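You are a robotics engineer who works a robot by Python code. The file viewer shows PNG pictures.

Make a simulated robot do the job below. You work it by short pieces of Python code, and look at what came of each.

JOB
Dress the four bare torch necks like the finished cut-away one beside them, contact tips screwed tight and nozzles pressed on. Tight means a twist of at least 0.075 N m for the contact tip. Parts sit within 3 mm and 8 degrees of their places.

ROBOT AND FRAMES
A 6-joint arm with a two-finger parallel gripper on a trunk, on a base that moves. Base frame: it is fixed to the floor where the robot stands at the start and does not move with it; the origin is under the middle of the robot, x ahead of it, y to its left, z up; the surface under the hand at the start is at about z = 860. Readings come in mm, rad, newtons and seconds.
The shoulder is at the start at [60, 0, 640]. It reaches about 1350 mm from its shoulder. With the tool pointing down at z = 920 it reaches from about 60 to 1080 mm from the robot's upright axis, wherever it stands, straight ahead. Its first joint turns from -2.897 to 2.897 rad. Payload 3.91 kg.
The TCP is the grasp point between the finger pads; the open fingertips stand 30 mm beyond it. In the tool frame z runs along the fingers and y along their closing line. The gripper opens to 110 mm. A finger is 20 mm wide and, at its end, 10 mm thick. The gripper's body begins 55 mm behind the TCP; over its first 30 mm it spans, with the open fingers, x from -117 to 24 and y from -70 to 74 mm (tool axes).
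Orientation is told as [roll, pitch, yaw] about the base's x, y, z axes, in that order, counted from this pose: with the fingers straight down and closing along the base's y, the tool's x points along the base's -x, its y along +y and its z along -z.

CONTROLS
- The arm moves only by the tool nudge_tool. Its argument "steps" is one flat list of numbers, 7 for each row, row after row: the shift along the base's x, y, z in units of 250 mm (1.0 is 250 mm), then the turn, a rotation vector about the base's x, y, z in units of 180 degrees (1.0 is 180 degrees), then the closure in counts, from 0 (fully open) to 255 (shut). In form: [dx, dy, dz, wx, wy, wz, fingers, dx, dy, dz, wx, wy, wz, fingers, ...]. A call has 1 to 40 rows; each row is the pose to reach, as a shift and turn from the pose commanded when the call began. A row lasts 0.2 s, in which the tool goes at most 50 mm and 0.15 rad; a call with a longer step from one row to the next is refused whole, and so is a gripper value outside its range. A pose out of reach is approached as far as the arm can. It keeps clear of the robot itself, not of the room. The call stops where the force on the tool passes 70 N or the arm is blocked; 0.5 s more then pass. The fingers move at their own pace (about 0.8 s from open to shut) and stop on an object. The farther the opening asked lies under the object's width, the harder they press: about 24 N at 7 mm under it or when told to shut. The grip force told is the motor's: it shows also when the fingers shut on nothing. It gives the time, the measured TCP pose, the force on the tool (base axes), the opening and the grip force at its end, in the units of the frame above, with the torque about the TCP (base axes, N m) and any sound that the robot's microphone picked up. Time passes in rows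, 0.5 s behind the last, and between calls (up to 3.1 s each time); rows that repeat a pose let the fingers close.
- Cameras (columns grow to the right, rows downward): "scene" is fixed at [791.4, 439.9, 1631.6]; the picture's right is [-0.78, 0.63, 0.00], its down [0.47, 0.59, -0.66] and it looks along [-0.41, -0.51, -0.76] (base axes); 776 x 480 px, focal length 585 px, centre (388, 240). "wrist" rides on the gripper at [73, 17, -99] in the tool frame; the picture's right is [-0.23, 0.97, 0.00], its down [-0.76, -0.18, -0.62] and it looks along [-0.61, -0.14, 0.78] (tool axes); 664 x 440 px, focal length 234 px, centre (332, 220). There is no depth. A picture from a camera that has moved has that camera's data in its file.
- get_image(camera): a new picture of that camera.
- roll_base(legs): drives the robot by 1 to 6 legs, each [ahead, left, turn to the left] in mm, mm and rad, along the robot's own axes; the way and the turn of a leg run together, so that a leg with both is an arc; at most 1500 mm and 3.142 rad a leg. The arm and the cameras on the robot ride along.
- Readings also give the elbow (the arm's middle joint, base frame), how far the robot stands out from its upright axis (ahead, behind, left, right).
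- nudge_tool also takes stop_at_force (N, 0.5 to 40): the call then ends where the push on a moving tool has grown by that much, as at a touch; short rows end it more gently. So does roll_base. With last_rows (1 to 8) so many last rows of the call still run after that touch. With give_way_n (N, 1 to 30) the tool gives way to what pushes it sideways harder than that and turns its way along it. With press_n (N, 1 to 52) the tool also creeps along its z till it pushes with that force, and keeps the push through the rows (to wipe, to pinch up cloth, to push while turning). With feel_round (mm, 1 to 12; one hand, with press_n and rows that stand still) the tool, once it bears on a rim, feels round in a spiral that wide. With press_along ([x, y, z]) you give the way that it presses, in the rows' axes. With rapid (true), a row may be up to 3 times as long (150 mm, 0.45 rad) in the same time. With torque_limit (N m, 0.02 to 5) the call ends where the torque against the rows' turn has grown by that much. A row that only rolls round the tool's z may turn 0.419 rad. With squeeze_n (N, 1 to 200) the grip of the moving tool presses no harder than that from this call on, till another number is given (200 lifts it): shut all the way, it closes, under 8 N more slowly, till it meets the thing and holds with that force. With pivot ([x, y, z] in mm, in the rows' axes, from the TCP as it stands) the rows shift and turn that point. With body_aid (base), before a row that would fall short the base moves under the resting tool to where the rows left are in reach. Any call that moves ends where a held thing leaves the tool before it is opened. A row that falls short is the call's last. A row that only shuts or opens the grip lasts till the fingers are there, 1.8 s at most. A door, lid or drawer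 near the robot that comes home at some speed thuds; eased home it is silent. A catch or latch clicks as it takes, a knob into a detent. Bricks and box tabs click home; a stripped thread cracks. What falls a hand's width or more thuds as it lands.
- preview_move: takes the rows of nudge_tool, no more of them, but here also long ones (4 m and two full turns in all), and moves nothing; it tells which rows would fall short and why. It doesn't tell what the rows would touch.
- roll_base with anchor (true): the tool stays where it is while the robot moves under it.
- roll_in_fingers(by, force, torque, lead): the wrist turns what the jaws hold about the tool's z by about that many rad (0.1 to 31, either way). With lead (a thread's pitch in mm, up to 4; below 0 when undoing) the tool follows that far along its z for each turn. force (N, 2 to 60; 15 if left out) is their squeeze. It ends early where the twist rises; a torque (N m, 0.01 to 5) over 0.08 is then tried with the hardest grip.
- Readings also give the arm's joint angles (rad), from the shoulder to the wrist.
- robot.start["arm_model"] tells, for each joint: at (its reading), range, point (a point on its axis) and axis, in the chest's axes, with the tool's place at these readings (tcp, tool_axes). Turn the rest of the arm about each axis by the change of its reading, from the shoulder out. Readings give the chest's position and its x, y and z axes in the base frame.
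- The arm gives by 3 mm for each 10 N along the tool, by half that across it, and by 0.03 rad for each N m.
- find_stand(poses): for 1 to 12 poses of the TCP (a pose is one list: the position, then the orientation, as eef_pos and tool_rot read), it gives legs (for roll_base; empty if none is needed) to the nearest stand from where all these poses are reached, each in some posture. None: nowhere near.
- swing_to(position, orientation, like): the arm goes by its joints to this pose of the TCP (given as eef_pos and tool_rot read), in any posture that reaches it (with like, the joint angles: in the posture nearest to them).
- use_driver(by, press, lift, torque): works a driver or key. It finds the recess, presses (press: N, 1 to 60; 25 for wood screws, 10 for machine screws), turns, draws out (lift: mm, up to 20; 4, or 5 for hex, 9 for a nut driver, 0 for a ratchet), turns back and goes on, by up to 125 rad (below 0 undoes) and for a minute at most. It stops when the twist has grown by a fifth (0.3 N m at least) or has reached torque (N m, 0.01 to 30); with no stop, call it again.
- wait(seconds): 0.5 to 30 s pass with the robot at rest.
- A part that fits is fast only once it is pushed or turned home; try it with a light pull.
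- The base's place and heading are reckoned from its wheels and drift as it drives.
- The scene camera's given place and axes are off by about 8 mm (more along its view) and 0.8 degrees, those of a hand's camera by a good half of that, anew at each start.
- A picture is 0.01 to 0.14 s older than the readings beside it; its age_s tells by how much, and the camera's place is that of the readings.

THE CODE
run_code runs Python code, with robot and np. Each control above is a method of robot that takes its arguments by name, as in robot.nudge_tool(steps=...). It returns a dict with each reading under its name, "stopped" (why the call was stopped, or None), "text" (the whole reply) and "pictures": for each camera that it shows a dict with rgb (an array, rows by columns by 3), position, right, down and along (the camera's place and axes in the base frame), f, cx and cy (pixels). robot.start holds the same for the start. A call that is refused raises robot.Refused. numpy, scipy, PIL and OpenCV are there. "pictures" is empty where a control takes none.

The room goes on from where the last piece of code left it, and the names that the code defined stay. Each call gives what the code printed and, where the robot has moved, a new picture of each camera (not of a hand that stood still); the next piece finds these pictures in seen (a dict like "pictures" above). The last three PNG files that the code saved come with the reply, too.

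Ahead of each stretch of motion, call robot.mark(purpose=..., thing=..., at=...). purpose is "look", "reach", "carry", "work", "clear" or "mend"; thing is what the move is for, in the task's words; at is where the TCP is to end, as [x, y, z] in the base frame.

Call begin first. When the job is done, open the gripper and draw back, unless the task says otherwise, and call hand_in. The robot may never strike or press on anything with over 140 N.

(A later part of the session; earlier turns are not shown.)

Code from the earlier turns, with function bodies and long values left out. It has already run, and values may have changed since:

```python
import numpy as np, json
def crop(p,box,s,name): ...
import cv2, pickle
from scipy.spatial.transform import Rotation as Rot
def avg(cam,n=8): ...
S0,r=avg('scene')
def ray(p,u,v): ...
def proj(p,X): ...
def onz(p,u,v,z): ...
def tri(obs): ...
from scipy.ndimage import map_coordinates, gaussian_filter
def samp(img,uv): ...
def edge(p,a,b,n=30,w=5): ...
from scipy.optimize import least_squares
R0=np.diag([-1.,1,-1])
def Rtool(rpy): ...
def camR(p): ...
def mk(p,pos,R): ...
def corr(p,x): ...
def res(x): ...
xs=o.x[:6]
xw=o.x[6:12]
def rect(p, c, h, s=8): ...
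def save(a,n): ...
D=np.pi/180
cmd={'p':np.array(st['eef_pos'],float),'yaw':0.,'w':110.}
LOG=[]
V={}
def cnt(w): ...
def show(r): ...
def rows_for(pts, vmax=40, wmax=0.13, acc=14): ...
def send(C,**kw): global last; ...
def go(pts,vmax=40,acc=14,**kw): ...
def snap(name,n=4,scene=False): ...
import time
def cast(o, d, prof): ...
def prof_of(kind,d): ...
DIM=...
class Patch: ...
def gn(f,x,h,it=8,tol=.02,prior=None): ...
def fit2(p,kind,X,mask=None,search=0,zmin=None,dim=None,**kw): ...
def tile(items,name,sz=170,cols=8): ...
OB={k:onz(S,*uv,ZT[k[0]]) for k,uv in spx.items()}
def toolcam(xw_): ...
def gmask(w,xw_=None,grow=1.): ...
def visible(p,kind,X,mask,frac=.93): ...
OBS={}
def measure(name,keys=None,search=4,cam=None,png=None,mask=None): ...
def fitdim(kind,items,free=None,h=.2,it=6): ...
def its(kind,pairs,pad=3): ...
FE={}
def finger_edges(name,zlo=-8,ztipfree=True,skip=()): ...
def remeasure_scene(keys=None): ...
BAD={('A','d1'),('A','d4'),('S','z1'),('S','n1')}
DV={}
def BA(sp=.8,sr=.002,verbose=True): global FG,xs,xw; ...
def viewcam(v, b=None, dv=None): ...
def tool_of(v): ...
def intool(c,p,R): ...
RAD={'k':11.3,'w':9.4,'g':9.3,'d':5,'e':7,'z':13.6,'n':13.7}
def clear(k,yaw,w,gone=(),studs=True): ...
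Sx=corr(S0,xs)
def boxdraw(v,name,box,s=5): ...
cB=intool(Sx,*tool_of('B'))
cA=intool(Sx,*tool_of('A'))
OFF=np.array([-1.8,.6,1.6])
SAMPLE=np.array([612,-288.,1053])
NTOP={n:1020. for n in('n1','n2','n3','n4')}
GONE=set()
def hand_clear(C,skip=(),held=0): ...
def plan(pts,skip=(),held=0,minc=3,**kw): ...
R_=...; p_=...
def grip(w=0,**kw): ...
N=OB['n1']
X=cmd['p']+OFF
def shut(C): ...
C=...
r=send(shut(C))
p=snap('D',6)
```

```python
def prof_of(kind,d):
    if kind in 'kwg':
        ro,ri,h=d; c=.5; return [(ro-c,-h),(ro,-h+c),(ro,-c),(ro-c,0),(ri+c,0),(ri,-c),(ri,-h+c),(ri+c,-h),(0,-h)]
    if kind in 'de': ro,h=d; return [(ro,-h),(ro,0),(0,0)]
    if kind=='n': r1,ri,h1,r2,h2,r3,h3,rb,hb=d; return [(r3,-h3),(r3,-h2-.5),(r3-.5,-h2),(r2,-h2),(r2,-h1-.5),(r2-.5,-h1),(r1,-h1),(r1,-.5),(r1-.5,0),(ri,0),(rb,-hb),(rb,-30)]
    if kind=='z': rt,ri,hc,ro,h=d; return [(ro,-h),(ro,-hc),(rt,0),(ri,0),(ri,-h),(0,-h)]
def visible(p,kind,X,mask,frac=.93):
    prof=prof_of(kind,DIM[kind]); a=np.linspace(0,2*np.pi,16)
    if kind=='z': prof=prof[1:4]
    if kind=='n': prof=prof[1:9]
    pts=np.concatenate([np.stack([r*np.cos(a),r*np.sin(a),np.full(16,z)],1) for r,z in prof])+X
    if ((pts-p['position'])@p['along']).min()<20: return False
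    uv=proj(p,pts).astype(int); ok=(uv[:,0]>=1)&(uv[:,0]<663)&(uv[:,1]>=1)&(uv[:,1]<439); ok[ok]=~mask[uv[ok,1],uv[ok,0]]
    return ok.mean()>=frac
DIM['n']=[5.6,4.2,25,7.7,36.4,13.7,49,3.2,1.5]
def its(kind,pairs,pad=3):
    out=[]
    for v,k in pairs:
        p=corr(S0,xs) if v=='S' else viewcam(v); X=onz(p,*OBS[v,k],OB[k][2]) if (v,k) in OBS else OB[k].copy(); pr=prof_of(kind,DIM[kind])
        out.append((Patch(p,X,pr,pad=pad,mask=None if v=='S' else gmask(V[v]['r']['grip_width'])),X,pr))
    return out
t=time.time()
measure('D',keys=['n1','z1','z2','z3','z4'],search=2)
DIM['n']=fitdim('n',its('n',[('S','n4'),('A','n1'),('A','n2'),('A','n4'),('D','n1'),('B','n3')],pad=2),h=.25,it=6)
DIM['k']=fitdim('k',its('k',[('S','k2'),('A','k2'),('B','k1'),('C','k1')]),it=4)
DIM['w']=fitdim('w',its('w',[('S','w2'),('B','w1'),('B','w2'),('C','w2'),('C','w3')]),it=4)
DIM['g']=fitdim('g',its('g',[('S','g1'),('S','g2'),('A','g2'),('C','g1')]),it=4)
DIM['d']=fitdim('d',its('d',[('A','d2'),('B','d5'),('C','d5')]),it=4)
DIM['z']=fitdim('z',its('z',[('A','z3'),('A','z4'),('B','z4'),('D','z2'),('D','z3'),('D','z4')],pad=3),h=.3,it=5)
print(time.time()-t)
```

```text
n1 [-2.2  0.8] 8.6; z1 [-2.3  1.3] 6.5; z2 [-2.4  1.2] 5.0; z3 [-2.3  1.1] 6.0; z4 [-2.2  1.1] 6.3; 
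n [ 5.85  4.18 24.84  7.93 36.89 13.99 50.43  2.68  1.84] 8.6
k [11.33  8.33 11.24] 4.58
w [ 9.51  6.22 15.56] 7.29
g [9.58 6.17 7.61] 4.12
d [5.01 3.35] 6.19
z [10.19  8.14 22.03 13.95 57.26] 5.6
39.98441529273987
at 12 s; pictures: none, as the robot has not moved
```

```python
t=time.time()
remeasure_scene()
for v in '0ABCD': measure(v,search=0,cam=viewcam(v),png='a.png' if v=='D' else None)
BAD|={('B','d1'),('C','d1'),('D','n2')}
BA()
def tcam(v):
    tc=toolcam(xw); return mk(V[v],tc['position']*[-1,1,-1],R0@camR(tc))   # hand frame: tool frame turned so z is up
def inhand(v,kind,ztop,xy=(0,0),free_z=False):
    c=tcam(v); prof=prof_of(kind,DIM[kind]); prof=prof[:-1]; w=V[v]['r']['grip_width']
    m=np.zeros((440,664),np.uint8); tc=toolcam(xw)
    cv2.fillConvexPoly(m,cv2.convexHull(((proj(tc,[(x,y,z) for x in(-10,10.5) for y in(w/2-.3,w/2+12) for z in(-30,30.5)])-.5)*16).astype(np.int32)),1,shift=4)
    X=np.array([*xy,-ztop]); pa=Patch(c,X,prof,pad=2,mask=m>0)
    if free_z: X,e=gn(lambda x:pa.res(x,prof),X,.2)
    else: x,e=gn(lambda x:pa.res(np.r_[x,X[2]],prof),X[:2],.2); X=np.r_[x,X[2]]
    return X*[-1,1,-1],e,(pa,X,prof)
its_=[]
for v in('Cg','D'):
    for fz in(False,True):
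        h,e,i=inhand(v,'k',23.4,(.6,0),fz); print(v,h.round(2),e); its_.append(i)
tile(its_,'b.png',sz=300,cols=4)
p_,R_=tool_of('D'); print('tool',p_.round(2),Rot.from_matrix(R_@R0).as_euler('xyz').round(4),(p_-cmd['p']).round(2))
print('neck',OB['n1'].round(2),'ring',(p_+R_@h).round(2),time.time()-t)
```

```text
k1 [-0.1 -0. ] 4.7; k2 [0. 0.] 3.7; w3 [0.3 0.4] 6.4; g2 [0.3 0.3] 6.6; z1 [0.  0.1] 5.9; z2 [0.  0.1] 7.0; z3 [0.  0.1] 6.6; z4 [0. 0.] 7.0; n3 [0.3 0.2] 12.7; d1 [0.3 0.2] 5.4; d2 [0.1 0. ] 4.6; d3 [-0.1  0.1] 4.6; e1 [-0.1  0.1] 5.5; e2 [-0.1 -0. ] 6.2; 
k1 [-0.1  0. ] 3.8; k2 [-0.  0.] 3.4; w1 [0. 0.] 7.1; w2 [ 0.1 -0. ] 6.7; w3 [0.1 0.2] 7.7; w4 [0.1 0.2] 8.3; g2 [0.3 0.3] 4.6; z1 [ 0.1 -0.1] 5.9; z2 [-0.  0.] 6.4; z3 [0. 0.] 7.3; z4 [-0.  0.] 6.1; n1 [0. 0.] 10.6; n2 [ 0. -0.] 12.1; n4 [0.1 0.1] 9.0; d1 [ 0.1 -0. ] 13.3; d2 [0.  0.1] 4.8; d3 [0.  0.1] 5.0; d4 [-0.2 -0.1] 13.7; e1 [-0.  -0.1] 5.4; e2 [0.1 0.1] 6.2; 
k1 [-0.1 -0.2] 5.1; w1 [ 0.  -0.2] 6.8; w2 [ 0.1 -0.2] 6.8; w3 [0. 0.] 7.8; z3 [ 0. -0.] 8.0; z4 [ 0. -0.] 4.7; d1 [0. 0.] 10.1; d5 [0. 0.] 5.6; e1 [0.  0.1] 5.9; 
k1 [-0.3 -0.3] 5.0; w2 [-0.3 -0.3] 8.1; w3 [ 0.  -0.2] 6.9; g1 [-0.3 -0. ] 3.9; d1 [-0.  0.] 7.9; d5 [-0.1  0. ] 6.8; e1 [-0. -0.] 6.2; 
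z1 [-2.5  1.1] 6.1; z2 [-2.4  1.1] 4.8; z3 [-2.3  1. ] 5.6; z4 [-2.3  1.1] 5.7; n1 [-2.2  0.5] 8.6; 
cost 21.1 n 232 
xs [1.14065e+01 3.17510e+00 1.47900e-01 6.40000e-03 9.00000e-04 9.30000e-03] 
xw [ 1.470e-01 -5.986e-01  5.860e+00  2.600e-03 -2.400e-03 -3.800e-03] [0.3195 0.4724 0.6126 0.0018 0.0021 0.0017] 
FG [ 9.9  29.96  0.43] tilt [-0.  0.] {'d': np.float64(866.6), 'e': np.float64(866.6), 'g': np.float64(871.5), 'k': np.float64(875.0), 'n': np.float64(1020.2), 'w': np.float64(879.3), 'z': np.float64(931.5)} 1.11
0 [-1.24 -0.04 -0.84] [-1.1  1.2 -0.3] rms 0.05 [-0.  -0.1  0.1 -1.1 -0.2  0.  -0.  -0.1]
A [ 0.08  0.23 -0.15] [0.6 0.4 1.1] rms 0.05 [-0.1 -0.  -0.   0.2 -0.1  0.1 -0.2 -0.2]
B [-0.28 -0.28  0.15] [-0.3  0.1 -1.1] rms 0.06 [0.4 0.3]
C [0.24 0.54 1.11] [0.2 0.1 0.3] rms 0.03 [ 0.4 -0.2  0.1  0.1]
D [ 1.26 -0.53 -0.11] [-1.  -1.   1.1] rms 0.04 []
Cg [-1.46 -0.27 23.4 ] 6.454949762318859
Cg [ 0.21 -0.15 20.68] 5.879465386625528
D [-1.05 -0.25 23.4 ] 7.047723010064655
D [-0.42 -0.09 22.26] 6.858756442125813
tool [ 644.15 -156.81 1090.53] [-4.0000e-04 -1.1000e-03 -1.5721e+00] [-2.79  0.09  3.13]
neck [ 644.32 -156.07 1020.16] ring [ 644.05 -157.25 1068.27] 31.943036794662476
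at 12 s; pictures: a.png, b.png
```

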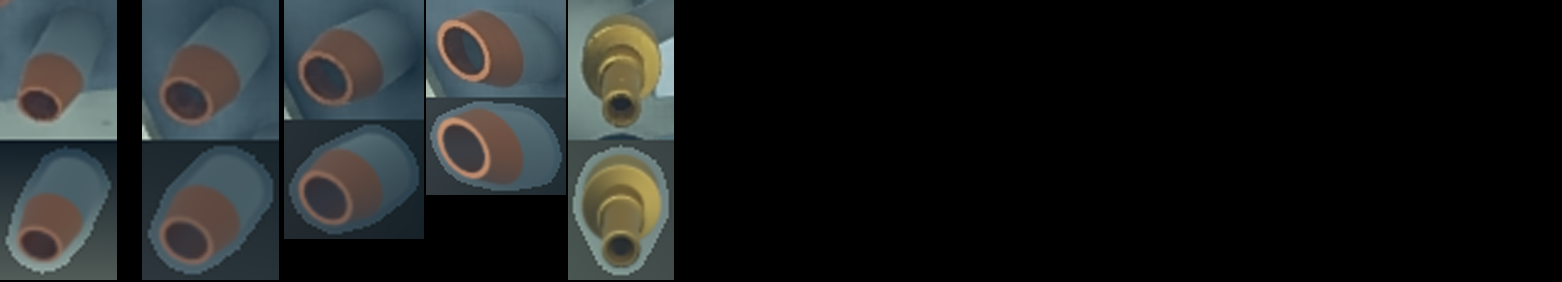

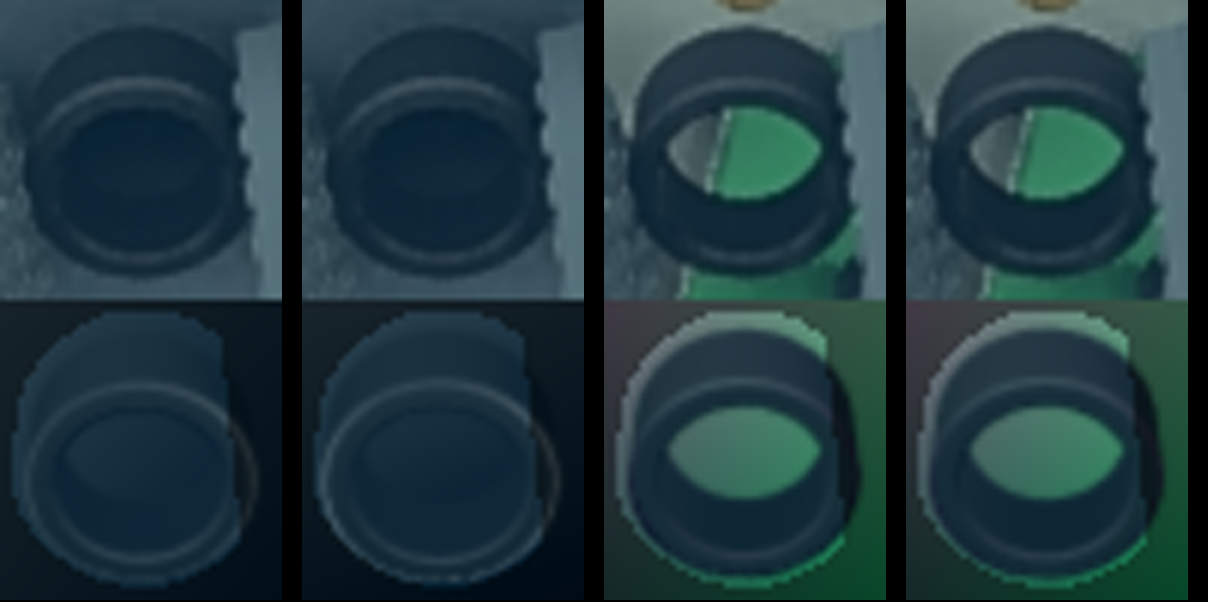

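```python
h=np.array([-.9,-.2,23.1]); p_,R_=tool_of('D')
d=OB['n1']-(p_+R_@h); print(d)
q=cmd['p']+[d[0],d[1],0]; dz=(p_-cmd['p'])[2]
r=go([(q[0],q[1],1062-dz,cmd['yaw'],0),(q[0],q[1],1033-dz,cmd['yaw'],0)],vmax=12,acc=6)
p=snap('E',6)
crop(p,(280,130,390,240),9,'a.png')
```

```text
[  0.38513373   1.66798248 -47.26371558]
{'clock': 13.8, 'eef_pos': [646.0, -155.0, 1032.5], 'tool_rot': [-0.003, -0.004, -1.575], 'wrist_force': [0.1, 0.2, 0.6], 'moment': [0.02, -0.03, -0.01], 'grip_width': 21.6, 'grip_force': 18.6, 'stopped': None} cmd [ 647.33 -155.23 1029.87] -90.0
at 14 s; pictures: scene, wrist, a.png
```

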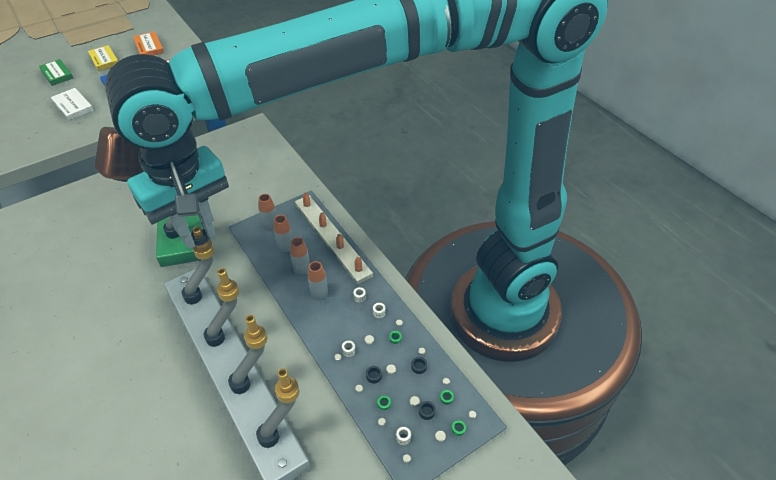

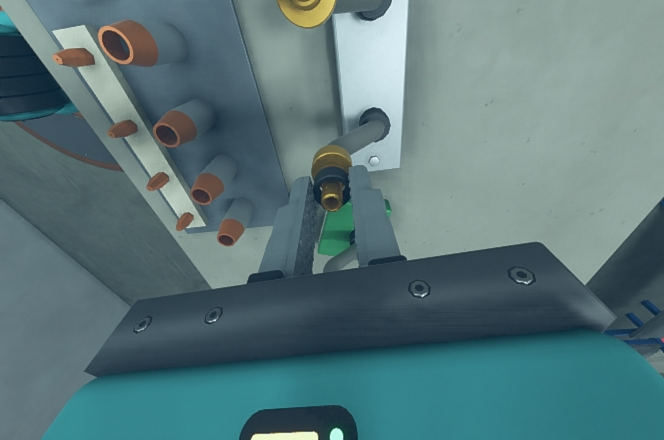

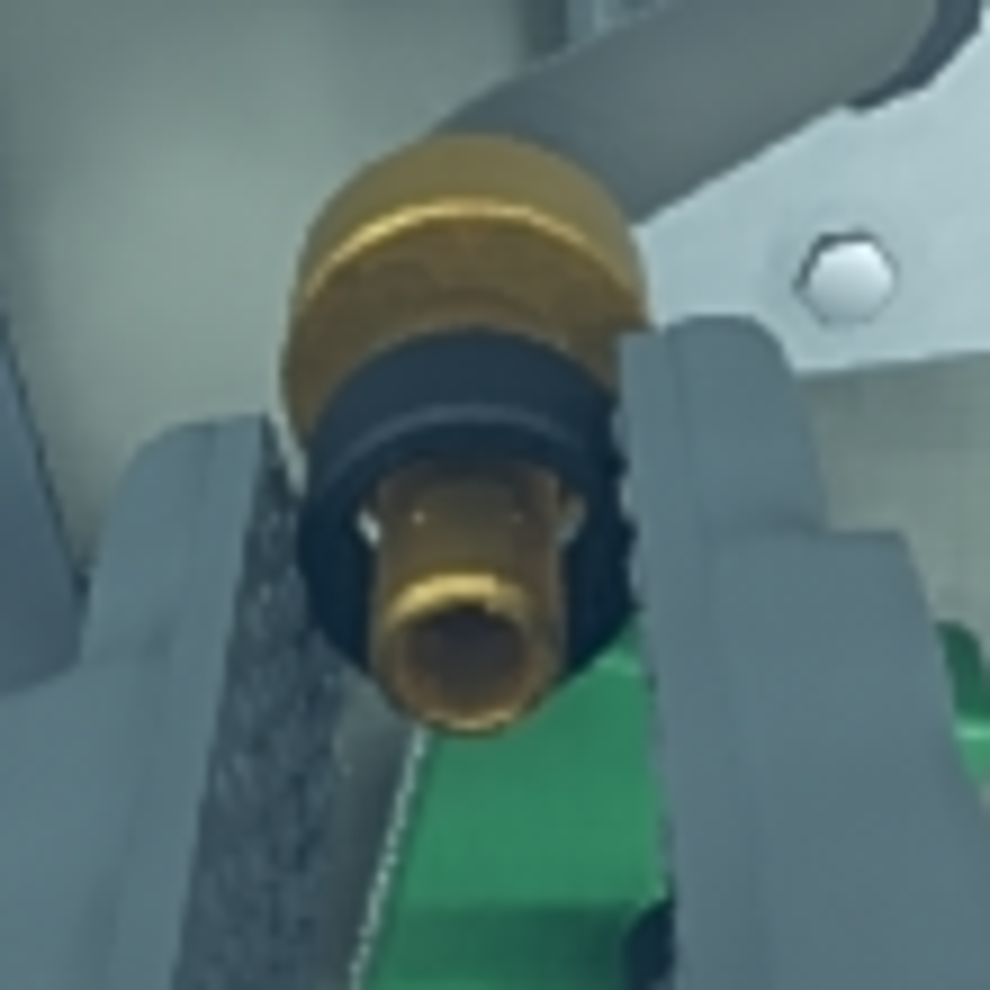

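```python
def castT(o,d,prof):
    I,H=cast(o,d,prof); T=np.where(I>=0,(H[:,2]-o[2])/d[:,2],np.inf); return I,H,T
def casthex(o,d,prof,ang):
    # convex solid of six-sided frusta; prof: (apothem,z) from bottom to top
    N=len(d); T=np.full(N,np.inf); I=np.full(N,-1); nid=0
    for (r0,z0),(r1,z1) in zip(prof[:-1],prof[1:]):
        if abs(z1-z0)<1e-9: continue
        k=(r1-r0)/(z1-z0); a=ang+np.arange(6)*np.pi/3
        n=np.r_[np.c_[np.cos(a),np.sin(a),-k*np.ones(6)],[[0,0,1],[0,0,-1]]]; c=np.r_[np.full(6,r0-k*z0),z1,-z0]
        den=d@n.T; t=(c-n@o)/den; tin=np.where(den<0,t,-np.inf); tout=np.where(den>0,t,np.inf).min(1); f=tin.argmax(1); ti=tin.max(1)
        m=(ti<tout)&(ti<T-1e-6); T[m]=ti[m]; I[m]=nid+f[m]; nid+=8
    return I,o+np.where(I>=0,T,0)[:,None]*d,T
class MPatch(Patch):
    # several parts; objs: list of (X,prof,Rp,hexangle or None)
    def basis(s,objs,prof=None,Rp=None,caster=None):
        if not hasattr(s,'cache'): s.cache={}
        out=[]
        for X,pr,R,ang in objs:
            R=np.eye(3) if R is None else R; key=(tuple(X),tuple(map(tuple,pr)),R.tobytes(),ang)
            if key not in s.cache:
                if len(s.cache)>40: s.cache.clear()
                o=R.T@(s.p['position']-X); s.cache[key]=castT(o,s.d@R,pr) if ang is None else casthex(o,s.d@R,pr,ang)
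            out.append(s.cache[key])
        TT=np.stack([o[2] for o in out]); who=TT.argmin(0); bg=~np.isfinite(TT.min(0))
        B=[bg,bg*s.gu,bg*s.gv]
        for j,(I,H,T) in enumerate(out):
            r=np.hypot(H[:,0],H[:,1])+1e-9; cx,cy=H[:,0]/r,H[:,1]/r; I=np.where((who==j)&~bg,I,-1)
            for i in np.unique(I[I>=0]):
                b=I==i
                if b.sum()<3: continue
                B.append(b)
                if b.sum()>8*s.ss**2 and objs[j][3] is None: B+=[b*cx,b*cy]
        A=np.stack(B,0).astype(np.float32).reshape(-1,s.h,s.ss,s.w,s.ss).mean((2,4)).transpose(1,2,0)
        return gaussian_filter(A,(s.sig,s.sig,0),mode='nearest')
def fmask(w,both=False):
    m=np.zeros((440,664),np.uint8); tc=toolcam(xw)
    cv2.fillPoly(m,[np.array([(0,440),(0,380),(82,372),(134,294),(542,238),(618,315),(664,345),(664,440)],np.int32)],1)
    cv2.fillConvexPoly(m,cv2.convexHull(((proj(tc,[(x,y,z) for x in(-10,10.8) for y in(w/2-.4,w/2+12) for z in(-30,30.8)])-.5)*16).astype(np.int32)),1,shift=4)
    cv2.fillConvexPoly(m,cv2.convexHull(((proj(tc,[(x,y,z) for x in((-10 if both else 9),10.8) for y in(-w/2+.4,-w/2-12) for z in(-30,30.8)])-.5)*16).astype(np.int32)),1,shift=4)
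    return m>0
def neckfit(v,n,extra=(),free_z=False,stack=()):
    c=viewcam(v); X=OB[n].copy(); pr=prof_of('n',DIM['n']); pa=MPatch(c,X,pr[:-1],pad=2,mask=fmask(V[v]['r']['grip_width']))
    ob=lambda X:[(X,pr,None,None)]+[(X+[0,0,dz],prof_of(k,DIM[k])[:-1],None,None) for k,dz in stack]+list(extra)
    if free_z: X,e=gn(lambda x:pa.res(ob(x),None),X,.2)
    else: x,e=gn(lambda x:pa.res(ob(np.r_[x,X[2]]),None),X[:2],.2); X=np.r_[x,X[2]]
    return X,e,(pa,ob(X),None)
measure('E',keys=['z1','z2','z3','z4'],search=2)
p_,R_=tool_of('E'); ex=[(p_+R_@h,prof_of('k',DIM['k'])[:-1],R_@R0,None)]
X,e,i1=neckfit('E','n1',ex); OBS['E','n1']=proj(viewcam('E'),X); BA()
p_,R_=tool_of('E'); ex=[(p_+R_@h,prof_of('k',DIM['k'])[:-1],R_@R0,None)]
X,e,i1=neckfit('E','n1',ex); X2,e2,i2=neckfit('E','n1',ex,True)
print('tool',p_.round(2),Rot.from_matrix(R_@R0).as_euler('xyz').round(4),(p_-cmd['p']).round(2))
print(X.round(2),e,X2.round(2),e2,'ring',(p_+R_@h).round(2)); tile([i1,i2],'a.png',sz=400,cols=2)
```

```text
z1 [-0.8 -0.2] 6.0; z2 [-0.7 -0. ] 6.1; z3 [-0.5  0.1] 5.7; z4 [-0.4  0.3] 5.4; 
cost 22.1 n 248 
xs [1.10778e+01 3.73640e+00 8.17000e-02 7.10000e-03 1.30000e-03 9.00000e-03] 
xw [ 1.1510e-01 -5.3970e-01  5.8848e+00  3.0000e-03 -2.2000e-03 -3.9000e-03] [0.3104 0.4559 0.6077 0.0016 0.002  0.0016] 
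FG [ 9.91 29.96  0.43] tilt [-0.  0.] {'d': np.float64(866.6), 'e': np.float64(866.7), 'g': np.float64(871.5), 'k': np.float64(875.0), 'n': np.float64(1020.1), 'w': np.float64(879.4), 'z': np.float64(931.6)} 1.05
0 [-1.17 -0.01 -0.86] [-1.1  1.2 -0.5] rms 0.05 [-0.  -0.1  0.1 -1.1 -0.2  0.  -0.1 -0.1]
A [ 0.1   0.25 -0.08] [0.4 0.4 0.9] rms 0.06 [-0.1 -0.  -0.   0.2 -0.1  0.1 -0.2 -0.2]
B [-0.3  -0.27  0.25] [-0.3  0.1 -1.2] rms 0.06 [0.4 0.3]
C [0.23 0.58 1.2 ] [0.2 0.1 0.3] rms 0.03 [ 0.4 -0.2  0.1  0.1]
D [ 1.46 -0.54 -0.02] [-0.9 -0.1  0.8] rms 0.04 []
E [-0.07 -0.08 -0.27] [ 0.2 -1.5  0.8] rms 0.04 []
tool [ 645.05 -155.01 1032.07] [-1.4000e-03 -2.6000e-03 -1.5728e+00] [-2.28  0.22  2.2 ]
[ 644.52 -156.21 1020.11] 7.707437697141459 [ 644.46 -156.45 1019.55] 7.671083105040056 ring [ 644.82 -155.97 1008.98]
at 14 s; pictures: a.png
```

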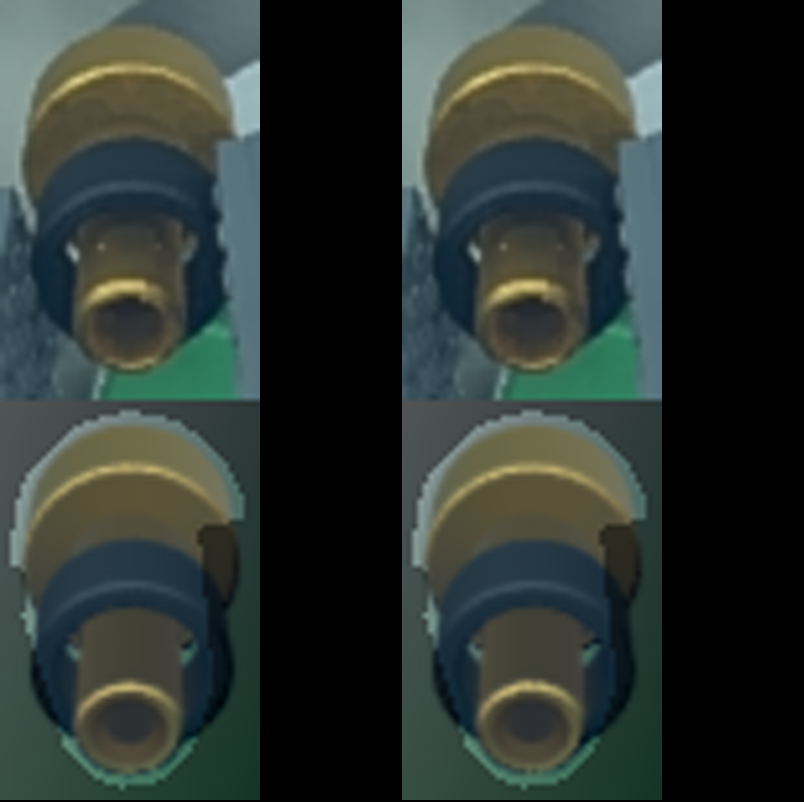

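```python
q0=cmd['p'].copy()
dzs=[3,7,10,12.5,14,15.2,16.2]
r=send([[q0[0]-.3,q0[1]-.25,q0[2]-a,cmd['yaw'],0] for a in dzs],stop_at_force=4)
print(r['text'])
p=snap('F',6)
p_,R_=tool_of('F'); ex=[(p_+R_@h,prof_of('k',DIM['k'])[:-1],R_@R0,None)]
X2,e2,i2=neckfit('F','n1',ex,True); print(p_,X2,'ring top rel neck',p_+R_@h-X2); tile([i2],'a.png',sz=400,cols=1)
```

```text
{'clock': 15.7, 'eef_pos': [645.7, -155.5, 1017.8], 'tool_rot': [-0.003, -0.004, -1.575], 'wrist_force': [-1.2, -0.4, 1.4], 'moment': [-0.05, 0.02, 0.0], 'grip_width': 21.6, 'grip_force': 18.4, 'stopped': "stopped in row 7: the force on the tool changed by as much as was asked; the commanded pose now lies on the row's line, as far along as the tool got"} cmd [ 647.03 -155.48 1013.67] -90.0
STOPPED clock: 15.7
eef_pos: [645.7, -155.5, 1017.8]
tool_rot: [-0.003, -0.004, -1.575]
wrist_force: [-1.2, -0.4, 1.4]
moment: [-0.05, 0.02, 0.0]
grip_width: 21.6
grip_force: 18.4
joint angles: [0.258, 0.012, 0.0, 1.656, -0.003, 1.471, 1.316]
elbow: [113.0, -13.1, 1230.9]
joints allow a turn about the tool's z of: [1.571, -4.189]
robot x, y, heading: [2.2, 4.0, -0.003]
stands out: [724.0, 305.0, 305.0, 305.0]
chest position: [62.3, -0.7, 638.7]
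chest axes: [[1.0, 0.0, -0.0029], [0.0, 1.0, 0.0006], [0.0029, -0.0006, 1.0]]
stopped in row 7: the force on the tool changed by as much as was asked; the commanded pose now lies on the row's line, as far along as the tool got
clock: 15.7
eef_pos: [645.7, -155.5, 1017.8]
tool_rot: [-0.003, -0.004, -1.575]
wrist_force: [-1.2, -0.4, 1.4]
moment: [-0.05, 0.02, 0.0]
grip_width: 21.6
grip_force: 18.4
joint angles: [0.258, 0.012, 0.0, 1.656, -0.003, 1.471, 1.316]
elbow: [113.0, -13.1, 1230.9]
joints allow a turn about the tool's z of: [1.571, -4.189]
robot x, y, heading: [2.2, 4.0, -0.003]
stands out: [724.0, 305.0, 305.0, 305.0]
chest position: [62.3, -0.7, 638.7]
chest axes: [[1.0, 0.0, -0.0029], [0.0, 1.0, 0.0006], [0.0029, -0.0006, 1.0]]
stopped in row 7: the force on the tool changed by as much as was asked; the commanded pose now lies on the row's line, as far along as the tool got
[ 644.99215771 -156.17514068 1017.81804697] [ 644.20929039 -158.19725426 1017.98810125] ring top rel neck [  0.48861709   1.07549594 -23.2671825 ]
at 16 s; pictures: scene, wrist, a.png
```

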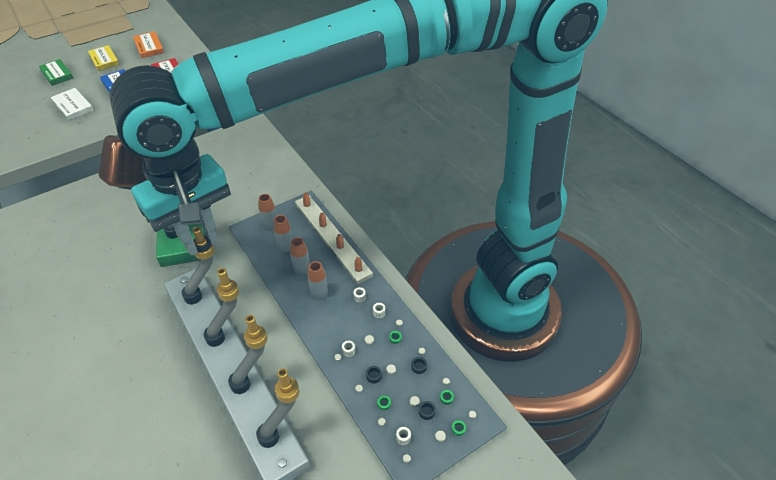

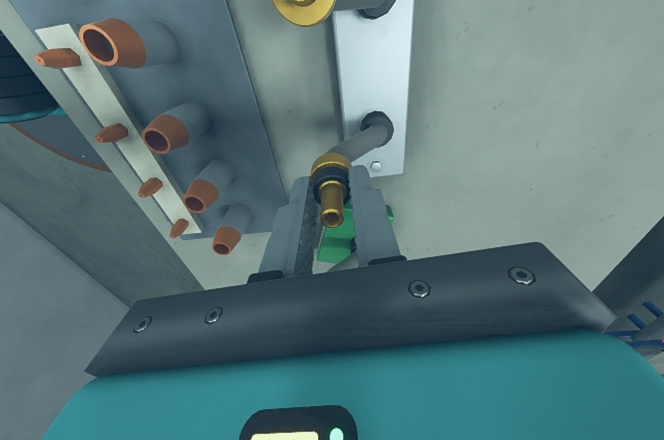

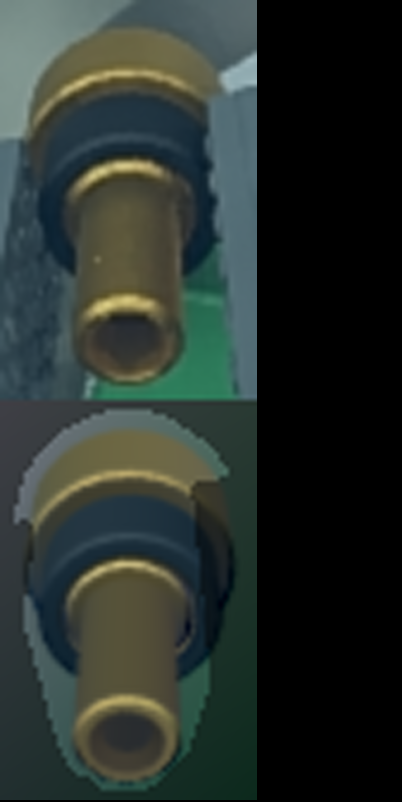

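```python
cmd['p'][2]=1015.3
STACK={n:[] for n in NTOP}
DZ={'k':-DIM['n'][4]+DIM['k'][2],'w':-DIM['n'][2]+DIM['w'][2],'g':-DIM['n'][2]+DIM['w'][2]+DIM['g'][2]}
STACK['n1'].append(('k',DZ['k']))
def heldmask(pts):
    m=np.zeros((440,664),np.uint8); cv2.fillConvexPoly(m,cv2.convexHull(((proj(toolcam(xw),pts)-.5)*16).astype(np.int32)),1,shift=4); return m>0
def cylpts(r,z0,z1,xy=(0,0)):
    a=np.linspace(0,2*np.pi,20); return np.concatenate([np.c_[xy[0]+r*np.cos(a),xy[1]+r*np.sin(a),np.full(20,z)] for z in(z0,z1)])
def occluded(c,k):
    # does a nearer part cover this one?
    def hull(j):
        X=OB[j]; hh={'n':50,'z':66,'t':27}.get(j[0]) or DIM[j[0]][-1]; P_=cylpts(RAD[j[0]],X[2]-hh,NTOP.get(j,X[2]),X[:2])
        if ((P_-c['position'])@c['along']).min()<10: return None
        return cv2.convexHull(proj(c,P_).astype(np.float32))
    a=hull(k)
    for j in OB:
        if j==k or j in GONE or j[0] in 'de' or np.linalg.norm(OB[j][:2]-c['position'][:2])>np.linalg.norm(OB[k][:2]-c['position'][:2]): continue
        b=hull(j)
        if b is not None and a is not None and cv2.intersectConvexConvex(a,b)[0]>.05*cv2.contourArea(a): return True
    return False
def solve_view(v,obs,sp=.9,sr=.0015):
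    ks=list(obs); X=np.array([OB[k] for k in ks]); uv=np.array([obs[k] for k in ks])
    f=lambda d:np.r_[((proj(viewcam(v,None,d),X)-uv)/.2).ravel(),d/[sp,sp,sp,sr,sr,sr]]
    o=least_squares(f,DV.get(v,np.zeros(6)),loss='soft_l1',f_scale=1.5,x_scale=[1,1,1,.002,.002,.002]); DV[v]=o.x
    sd=np.sqrt(np.diag(np.linalg.inv(o.jac.T@o.jac)))
    return dict(zip(ks,(o.fun[:-6].reshape(-1,2)*.2).round(1).tolist())),sd[:3].round(2)
VOBS={}
def locate(v,held=None,skip=(),maxn=7,first=None):
    c=viewcam(v); m=gmask(V[v]['r']['grip_width'])
    if held is not None: m=m|heldmask(held)
    ks=[k for k in OB if k not in GONE and k not in skip and k[0] not in 'nt' and visible(c,k[0],OB[k],m,.97) and not occluded(c,k)]
    ks=sorted(ks,key=lambda k:np.linalg.norm(OB[k]-c['position']))[:maxn]; obs=dict(first or {})
    for i,k in enumerate(ks):
        c=viewcam(v); X,e,pa=fit2(c,k[0],OB[k],mask=m,search=2 if i==0 and not first else 0); obs[k]=proj(c,X); solve_view(v,obs)
    VOBS[v]=obs
    if obs: print(' view',v,*solve_view(v,obs))
    p_,R_=tool_of(v); print(' tool',p_.round(2),(Rot.from_matrix(R_@R0).as_euler('xyz')[:2]*1e3).round(1),'off',(p_-V[v]['cmd'][0]).round(2))
    return p_,R_
def release(w,zup,thing,**kw):
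    q=cmd['p']; robot.mark(purpose='clear',thing=thing,at=[float(a) for a in(q[0]+OFF[0],q[1]+OFF[1],zup)])
    cmd['w']=w; C=np.vstack([[*q,cmd['yaw'],w],rows_for([(q[0],q[1],zup-OFF[2],cmd['yaw'],w)],vmax=25,acc=12)])
    return send(C,**kw)
def reach(k,yaw,w,ztcp,thing,via,zabove=None):
    X=OB[k]; robot.mark(purpose='reach',thing=thing,at=[float(X[0]),float(X[1]),float(ztcp)])
    C=plan(list(via)+[(X[0],X[1],zabove or ztcp+30,yaw,w),(X[0],X[1],ztcp,yaw,w)],skip=(k,),vmax=40,acc=11)
    return send(C)
def at_part(v,k):
    snap(v,5); p_,R_=locate(v); c=viewcam(v); X,e,pa=fit2(c,k[0],OB[k],mask=gmask(V[v]['r']['grip_width']))
    hh=R_.T@(X-p_); print(' part in tool',hh.round(2),round(e,1)); return hh
OFF=np.array([-1.6,1.2,2.2])
release(35,1060,'black ring on the first torch neck')
r=reach('k2',-90*D,35,897.8,'black ring for the second torch neck',[(590,-70,1060,-90*D,35),(550,90,975,-90*D,35)])
h=at_part('k2a','k2')
```

```text
{'clock': 17.5, 'eef_pos': [645.4, -156.7, 1060.6], 'tool_rot': [-0.004, -0.004, -1.575], 'wrist_force': [0.0, 0.1, 0.2], 'moment': [0.0, -0.02, 0.0], 'grip_width': 34.5, 'grip_force': 0.1, 'stopped': None} cmd [ 647.03 -155.48 1057.8 ] -90.0
rows 13 {'housing': (26.3, 'n3'), 'body': (45.2, 'n3'), 'cam': (83.7, 'n4'), 'finger': (10.0, 'n1'), 'fingerup': (24.3, 'k3')}
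{'clock': 20.6, 'eef_pos': [543.4, 114.5, 899.0], 'tool_rot': [-0.002, 0.001, -1.572], 'wrist_force': [-1.5, -0.4, 0.5], 'moment': [0.03, 0.02, -0.02], 'grip_width': 34.5, 'grip_force': 0.1, 'stopped': None} cmd [545.02 114.09 895.6 ] -90.0
 view k2a {'g2': [0.6, 0.8], 'd3': [-0.0, 0.1], 'e3': [-0.9, -0.3], 'k2': [0.0, -0.1], 'k3': [0.1, -0.1], 'd7': [-0.2, 0.1], 'd6': [0.5, -0.2]} [0.08 0.08 0.16]
 tool [543.   114.03 899.25] [-1.   1.6] off [-2.03 -0.06  3.65]
 part in tool [ 1.09  0.47 24.22] 5.0
at 21 s; pictures: scene, wrist
```

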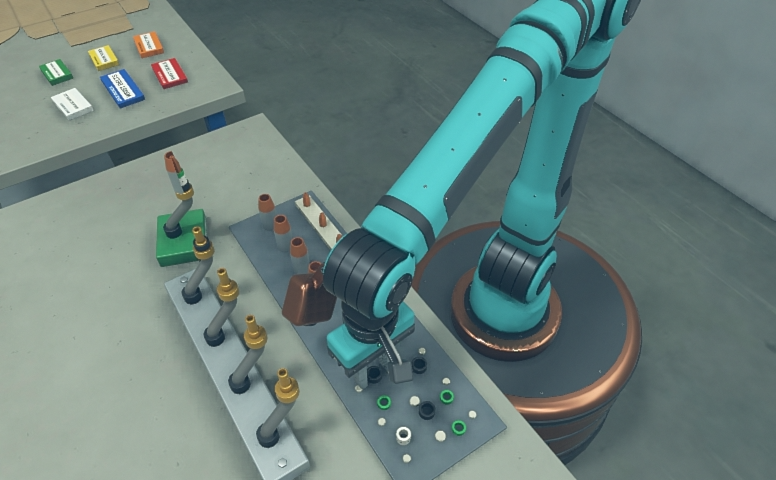

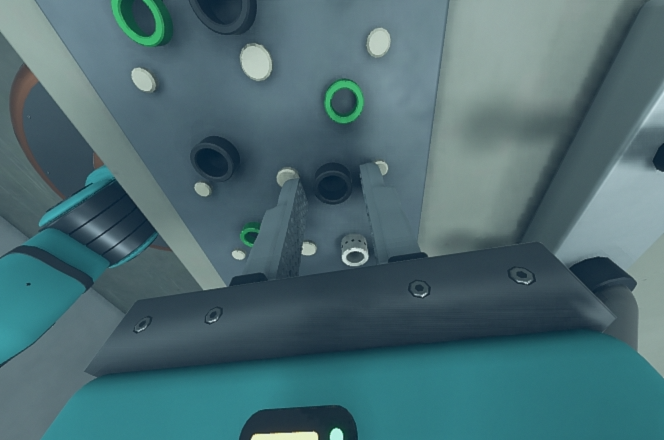

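```python
def hull_held(kind,h): return cylpts(DIM[kind][0]+1,h[2]-.5,h[2]+DIM[kind][2]+.5,h[:2])
def take(k,sq=20,wr=(16,24)):
    r=grip(0,squeeze_n=sq); assert wr[0]<r['grip_width']<wr[1] and r['grip_force']>5,'no grip'; GONE.add(k); return r
def carry(k,n,h,below,thing,via,yaw=None,gap=4,off=None,zend=None):
    # below: how far the part's lower end is beyond the TCP
    global OFF
    yaw=cmd['yaw'] if yaw is None else yaw; w=last['grip_width']; X=cmd['p']+OFF; N=OB[n]-Rtool([0,0,yaw])@[h[0],h[1],0]
    if off is not None: N=N-(np.array(off)-OFF)
    z=N[2]+below+gap; robot.mark(purpose='carry',thing=thing,at=[float(N[0]),float(N[1]),float(zend or z-35)])
    cmd['w']=w
    C=plan([(X[0],X[1],X[2]+25,cmd['yaw'],w)]+[(*a,w) for a in via]+[(N[0],N[1],z+12,yaw,w),(N[0],N[1],z,yaw,w)],held=max(below-30,.1),skip=(k,),minc=2.5,vmax=40,acc=11)
    return send(shut(C))
def aim(v,kind,n,h):
    snap(v,6); hh,e1,i1=inhand(v,kind,h[2],(-h[0],h[1]))
    p_,R_=locate(v,held=hull_held(kind,hh),maxn=4)
    for it in range(2):
        p_,R_=tool_of(v); ex=[(p_+R_@hh,prof_of(kind,DIM[kind])[:-1],R_@R0,None)]
        X,e2,i2=neckfit(v,n,ex,stack=STACK[n])
        if it==0: VOBS[v][n]=proj(viewcam(v),X); print(' ',*solve_view(v,VOBS[v]))
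    b=p_+R_@(hh+[0,0,DIM[kind][2]]); d=X-b
    print(' in hand',hh.round(2),round(e1,1),'neck',X.round(2),round(e2,1),'neck top - part bottom',d.round(2),'off',(p_-cmd['p']).round(2))
    tile([i1,i2],'a.png',sz=330,cols=2); return hh,d,p_
def setdown(d,depth,over=1.5,f=4):
    # d: from the part's lower end to the neck top; depth: how far below the top it seats
    global OFF
    q=cmd['p'].copy(); tot=-d[2]+depth; z0=last['eef_pos'][2]
    dz=[min(1.,max(-d[2]-2,0))]+list(np.linspace(-d[2],tot-2,max(2,int(np.ceil((depth-2)/4.8))+1)))+[tot-.3,tot+over/2,tot+over]
    r=send([[q[0]+d[0],q[1]+d[1],q[2]-a,cmd['yaw'],0] for a in dz],stop_at_force=f)
    went=z0-r['eef_pos'][2]
    if r['stopped']: cmd['p'][2]=q[2]-went-.3*max(r['wrist_force'][2],0)
    print(' went',round(went,1),'of',round(tot,1)); return went-tot
def show(r):
    print({k:r.get(k) for k in('clock','eef_pos','tool_rot','wrist_force','moment','grip_width','grip_force')},'cmd',cmd['p'].round(2),round(cmd['yaw']/D,1))
    ex=[l for l in r['text'].split('\n') if not l.startswith(('clock','eef_pos','tool_rot','wrist_force','moment','grip_','joint angles','elbow','joints allow','robot x','stands out','chest '))]
    if ex: print('   >>',' | '.join(ex))
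def send(C,**kw):
    C=np.asarray(C,float); steps=[]
    for q in C: steps+=[*((q[:3]-cmd['p'])/250),0,0,(q[3]-cmd['yaw'])/np.pi,cnt(q[4])]
    r=robot.nudge_tool(steps=[float(a) for a in steps],**kw)
    cmd['p']=C[-1,:3].copy();cmd['yaw']=C[-1,3];cmd['w']=C[-1,4]
    LOG.append((cmd['p'].copy(),cmd['yaw'],{k:v for k,v in r.items() if k!='pictures'}))
    global last; last=r; show(r)
    if r['stopped'] and not ({'stop_at_force','press_n','torque_limit'}&set(kw)): raise RuntimeError('stopped: '+str(r['stopped']))
    return r
OFF=np.array([-2.1,0.,3.3])
take('k2')
carry('k2','n2',h,h[2]+DIM['k'][2],'black ring onto the second torch neck',[(565,70,1010,-90*D),(620,-35,1075,-90*D)])
h,d,p_=aim('k2b','k','n2',h)
```

```text
{'clock': 21.3, 'eef_pos': [544.3, 114.8, 899.3], 'tool_rot': [-0.002, 0.001, -1.572], 'wrist_force': [-0.6, -0.3, -0.3], 'moment': [0.05, 0.0, 0.0], 'grip_width': 22.2, 'grip_force': 18.0} cmd [545.02 114.09 895.6 ] -90.0
   >> mean force: [-0.11, 0.01, 0.0]
rows 12 {'housing': (25.0, 'n3'), 'body': (44.6, 'n3'), 'cam': (84.5, 'n4'), 'finger': (9.6, 'n2'), 'fingerup': (28.9, 'g2'), 'held': (4.1, 'n2')}
{'clock': 24.2, 'eef_pos': [652.4, -67.7, 1058.5], 'tool_rot': [-0.003, 0.001, -1.572], 'wrist_force': [0.6, -0.6, -0.2], 'moment': [0.02, 0.02, 0.03], 'grip_width': 22.2, 'grip_force': 18.9} cmd [ 654.98  -67.61 1056.28] -90.0
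 view k2b {'z4': [-0.1, 0.1], 'z3': [-0.0, -0.0], 'z2': [0.0, 0.0], 'w1': [0.1, -0.1]} [0.33 0.34 0.42]
 tool [ 652.51  -67.78 1058.35] [-3.  1.] off [-2.47 -0.18  2.07]
  {'z4': [0.0, 0.2], 'z3': [0.1, 0.1], 'z2': [0.0, 0.1], 'w1': [0.1, -0.2], 'n2': [-0.1, -0.1]} [0.15 0.25 0.4 ]
 in hand [ 1.28 -0.26 24.22] 10.0 neck [ 653.38  -66.68 1020.11] 7.9 neck top - part bottom [ 1.56 -0.51 -2.34] off [-2.79  0.16  1.64]
at 24 s; pictures: scene, wrist, a.png
```

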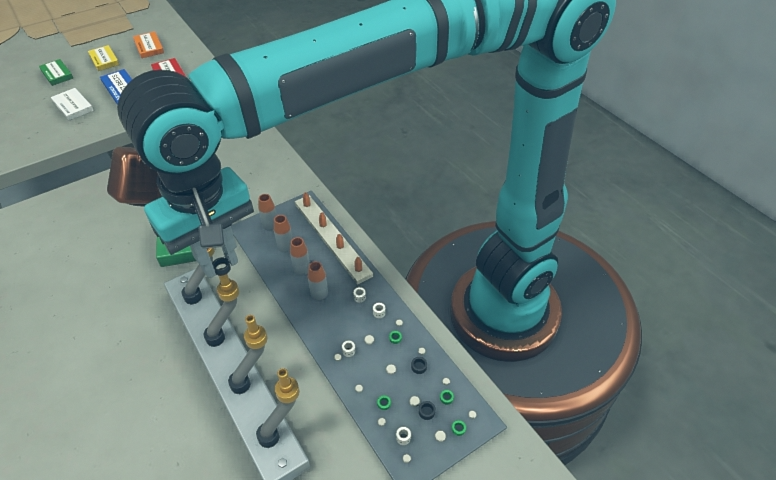

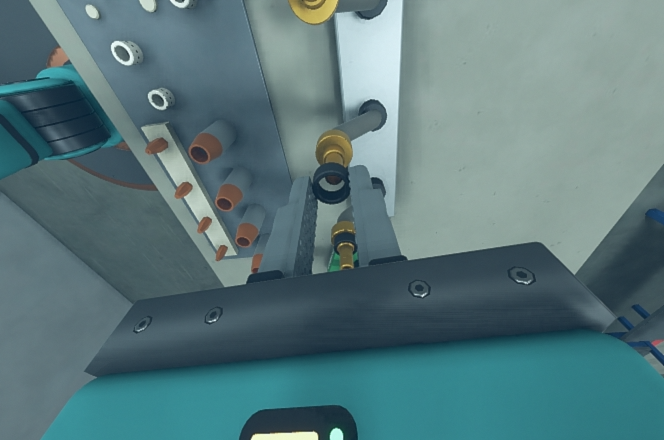

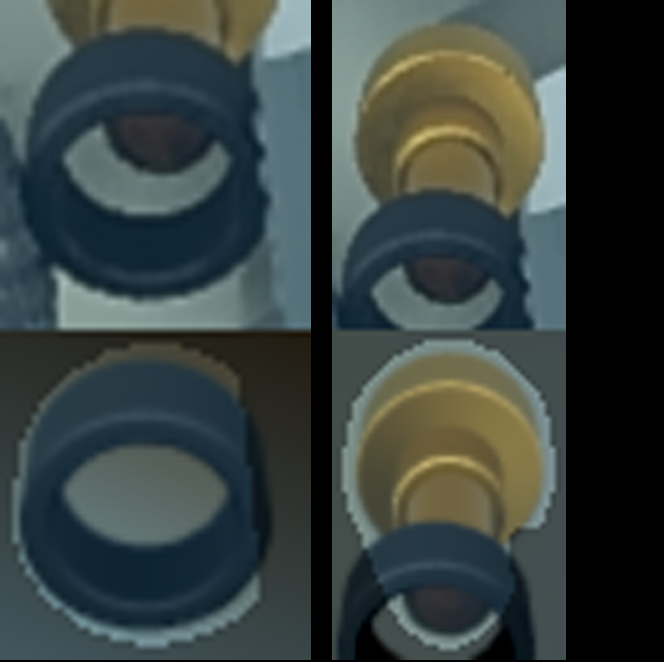

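```python
e=setdown(d,DIM['n'][4])
p=snap('k2c',5); crop(p,(285,135,385,245),7,'a.png')
```

```text
{'clock': 26.8, 'eef_pos': [653.3, -68.9, 1029.6], 'tool_rot': [-0.003, -0.001, -1.572], 'wrist_force': [-0.1, -1.5, -0.2], 'moment': [-0.02, 0.02, 0.02], 'grip_width': 22.2, 'grip_force': 18.6} cmd [ 656.54  -68.12 1015.55] -90.0
   >> stopped in row 11: the force on the tool changed by as much as was asked; the commanded pose now lies on the row's line, as far along as the tool got
 went 28.9 of 39.2
at 27 s; pictures: scene, wrist, a.png
```

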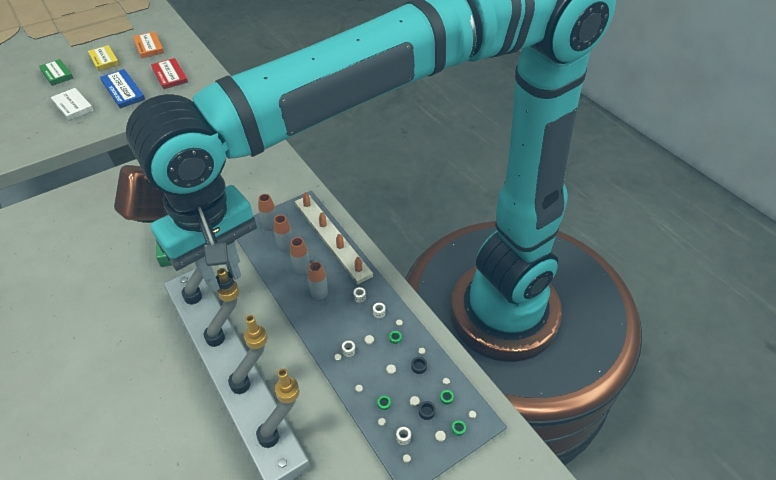

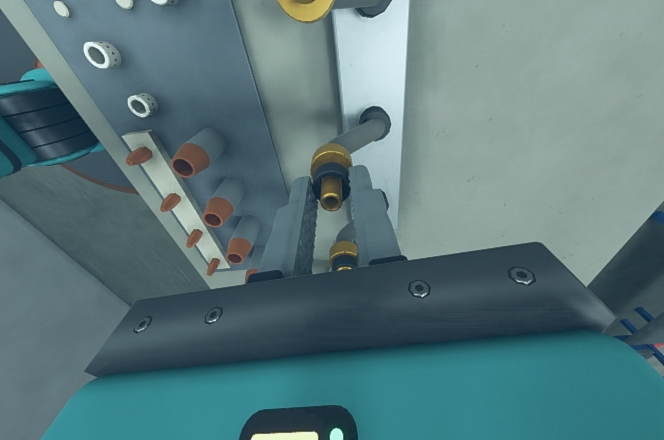

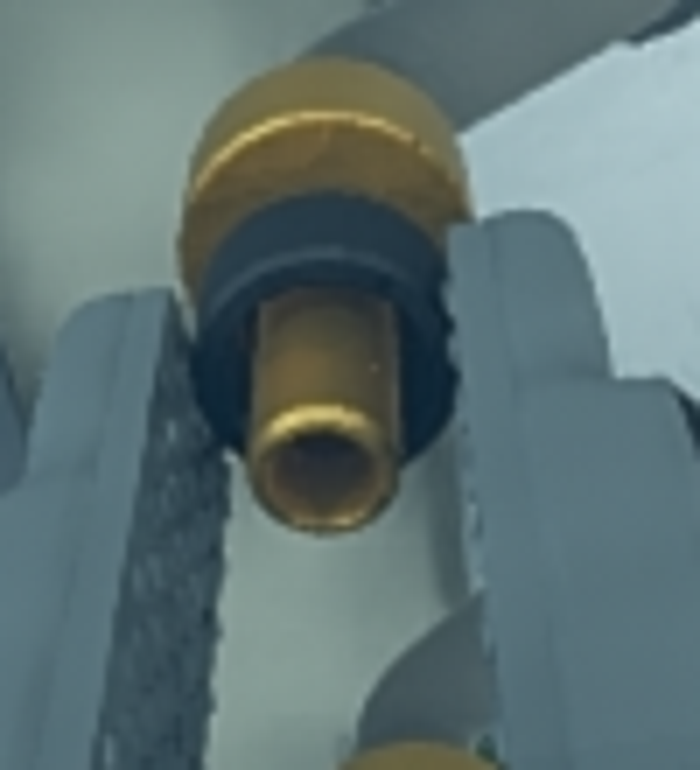

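```python
def joint(v,kind,n,h,free_z=False):
    # fit held ring and neck together in the hand frame
    p_,R_=tool_of(v); c=viewcam(v); pr=prof_of('n',DIM['n']); rp=prof_of(kind,DIM[kind])[:-1]; X=OB[n].copy()
    a=np.array(pr[:-1]+[(DIM[kind][0],(p_+R_@h-X)[2])]).tolist()
    pa=MPatch(c,X,a,pad=2,mask=fmask(V[v]['r']['grip_width']))
    def ob(x):
        N=X+[x[0],x[1],x[4] if free_z else 0]
        return [(N,pr,None,None),(p_+R_@(h+[x[2],x[3],0]),rp,R_@R0,None)]+[(N+[0,0,dz],prof_of(k,DIM[k])[:-1],None,None) for k,dz in STACK[n]]
    x,e=gn(lambda x:pa.res(ob(x),None),np.zeros(5 if free_z else 4),.2)
    o=ob(x); hh=h+[x[2],x[3],0]; d=o[0][0]-(p_+R_@(hh+[0,0,DIM[kind][2]]))
    print(' joint: in hand',hh.round(2),'neck',o[0][0].round(2),'d',d.round(2),round(e,1)); return hh,d,o[0][0],(pa,o,None)
print(cmd)
p_,R_=locate('k2c',held=hull_held('k',h),maxn=5)
ex=[(p_+R_@h,prof_of('k',DIM['k'])[:-1],R_@R0,None)]
X,e2,i2=neckfit('k2c','n2',ex); VOBS['k2c']['n2']=proj(viewcam('k2c'),X); print(solve_view('k2c',VOBS['k2c']))
a=joint('k2c','k','n2',h); b=joint('k2c','k','n2',h,True)
a2=joint('k2b','k','n2',h); b2=joint('k2b','k','n2',h,True)
print(tool_of('k2c')[0]-tool_of('k2b')[0])
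tile([a[3],b[3],a2[3],b2[3]],'a.png',sz=330,cols=4)
```

```text
{'p': array([ 656.53797258,  -68.11684472, 1027.37610363]), 'yaw': np.float64(-1.5707963267948966), 'w': np.float64(0.0)}
 view k2c {'z4': [0.0, 0.2], 'z3': [-0.0, 0.1], 'z2': [-0.1, -0.1], 'w1': [-0.0, -0.1], 'w2': [0.1, -0.0]} [0.26 0.31 0.33]
 tool [ 654.01  -67.7  1029.26] [-3.  -0.9] off [-2.53  0.41  1.88]
({'z4': [0.1, 0.2], 'z3': [0.0, 0.1], 'z2': [-0.0, 0.0], 'w1': [-0.0, -0.2], 'w2': [0.1, -0.1], 'n2': [-0.1, -0.0]}, array([0.12, 0.22, 0.32]))
 joint: in hand [ 0.96 -0.9  24.22] neck [ 653.44  -66.56 1020.11] d [ 0.68  0.16 26.32] 8.7
 joint: in hand [ 0.92 -1.06 24.22] neck [ 653.14  -67.34 1018.33] d [ 0.54 -0.58 24.54] 8.5
 joint: in hand [ 1.38 -0.17 24.22] neck [ 653.35  -66.67 1020.11] d [ 1.44 -0.6  -2.34] 7.9
 joint: in hand [ 1.36 -0.18 24.22] neck [ 653.39  -66.57 1020.18] d [ 1.48 -0.49 -2.27] 7.9
[  1.54069243  -0.20882749 -28.66035925]
at 27 s; pictures: a.png
```

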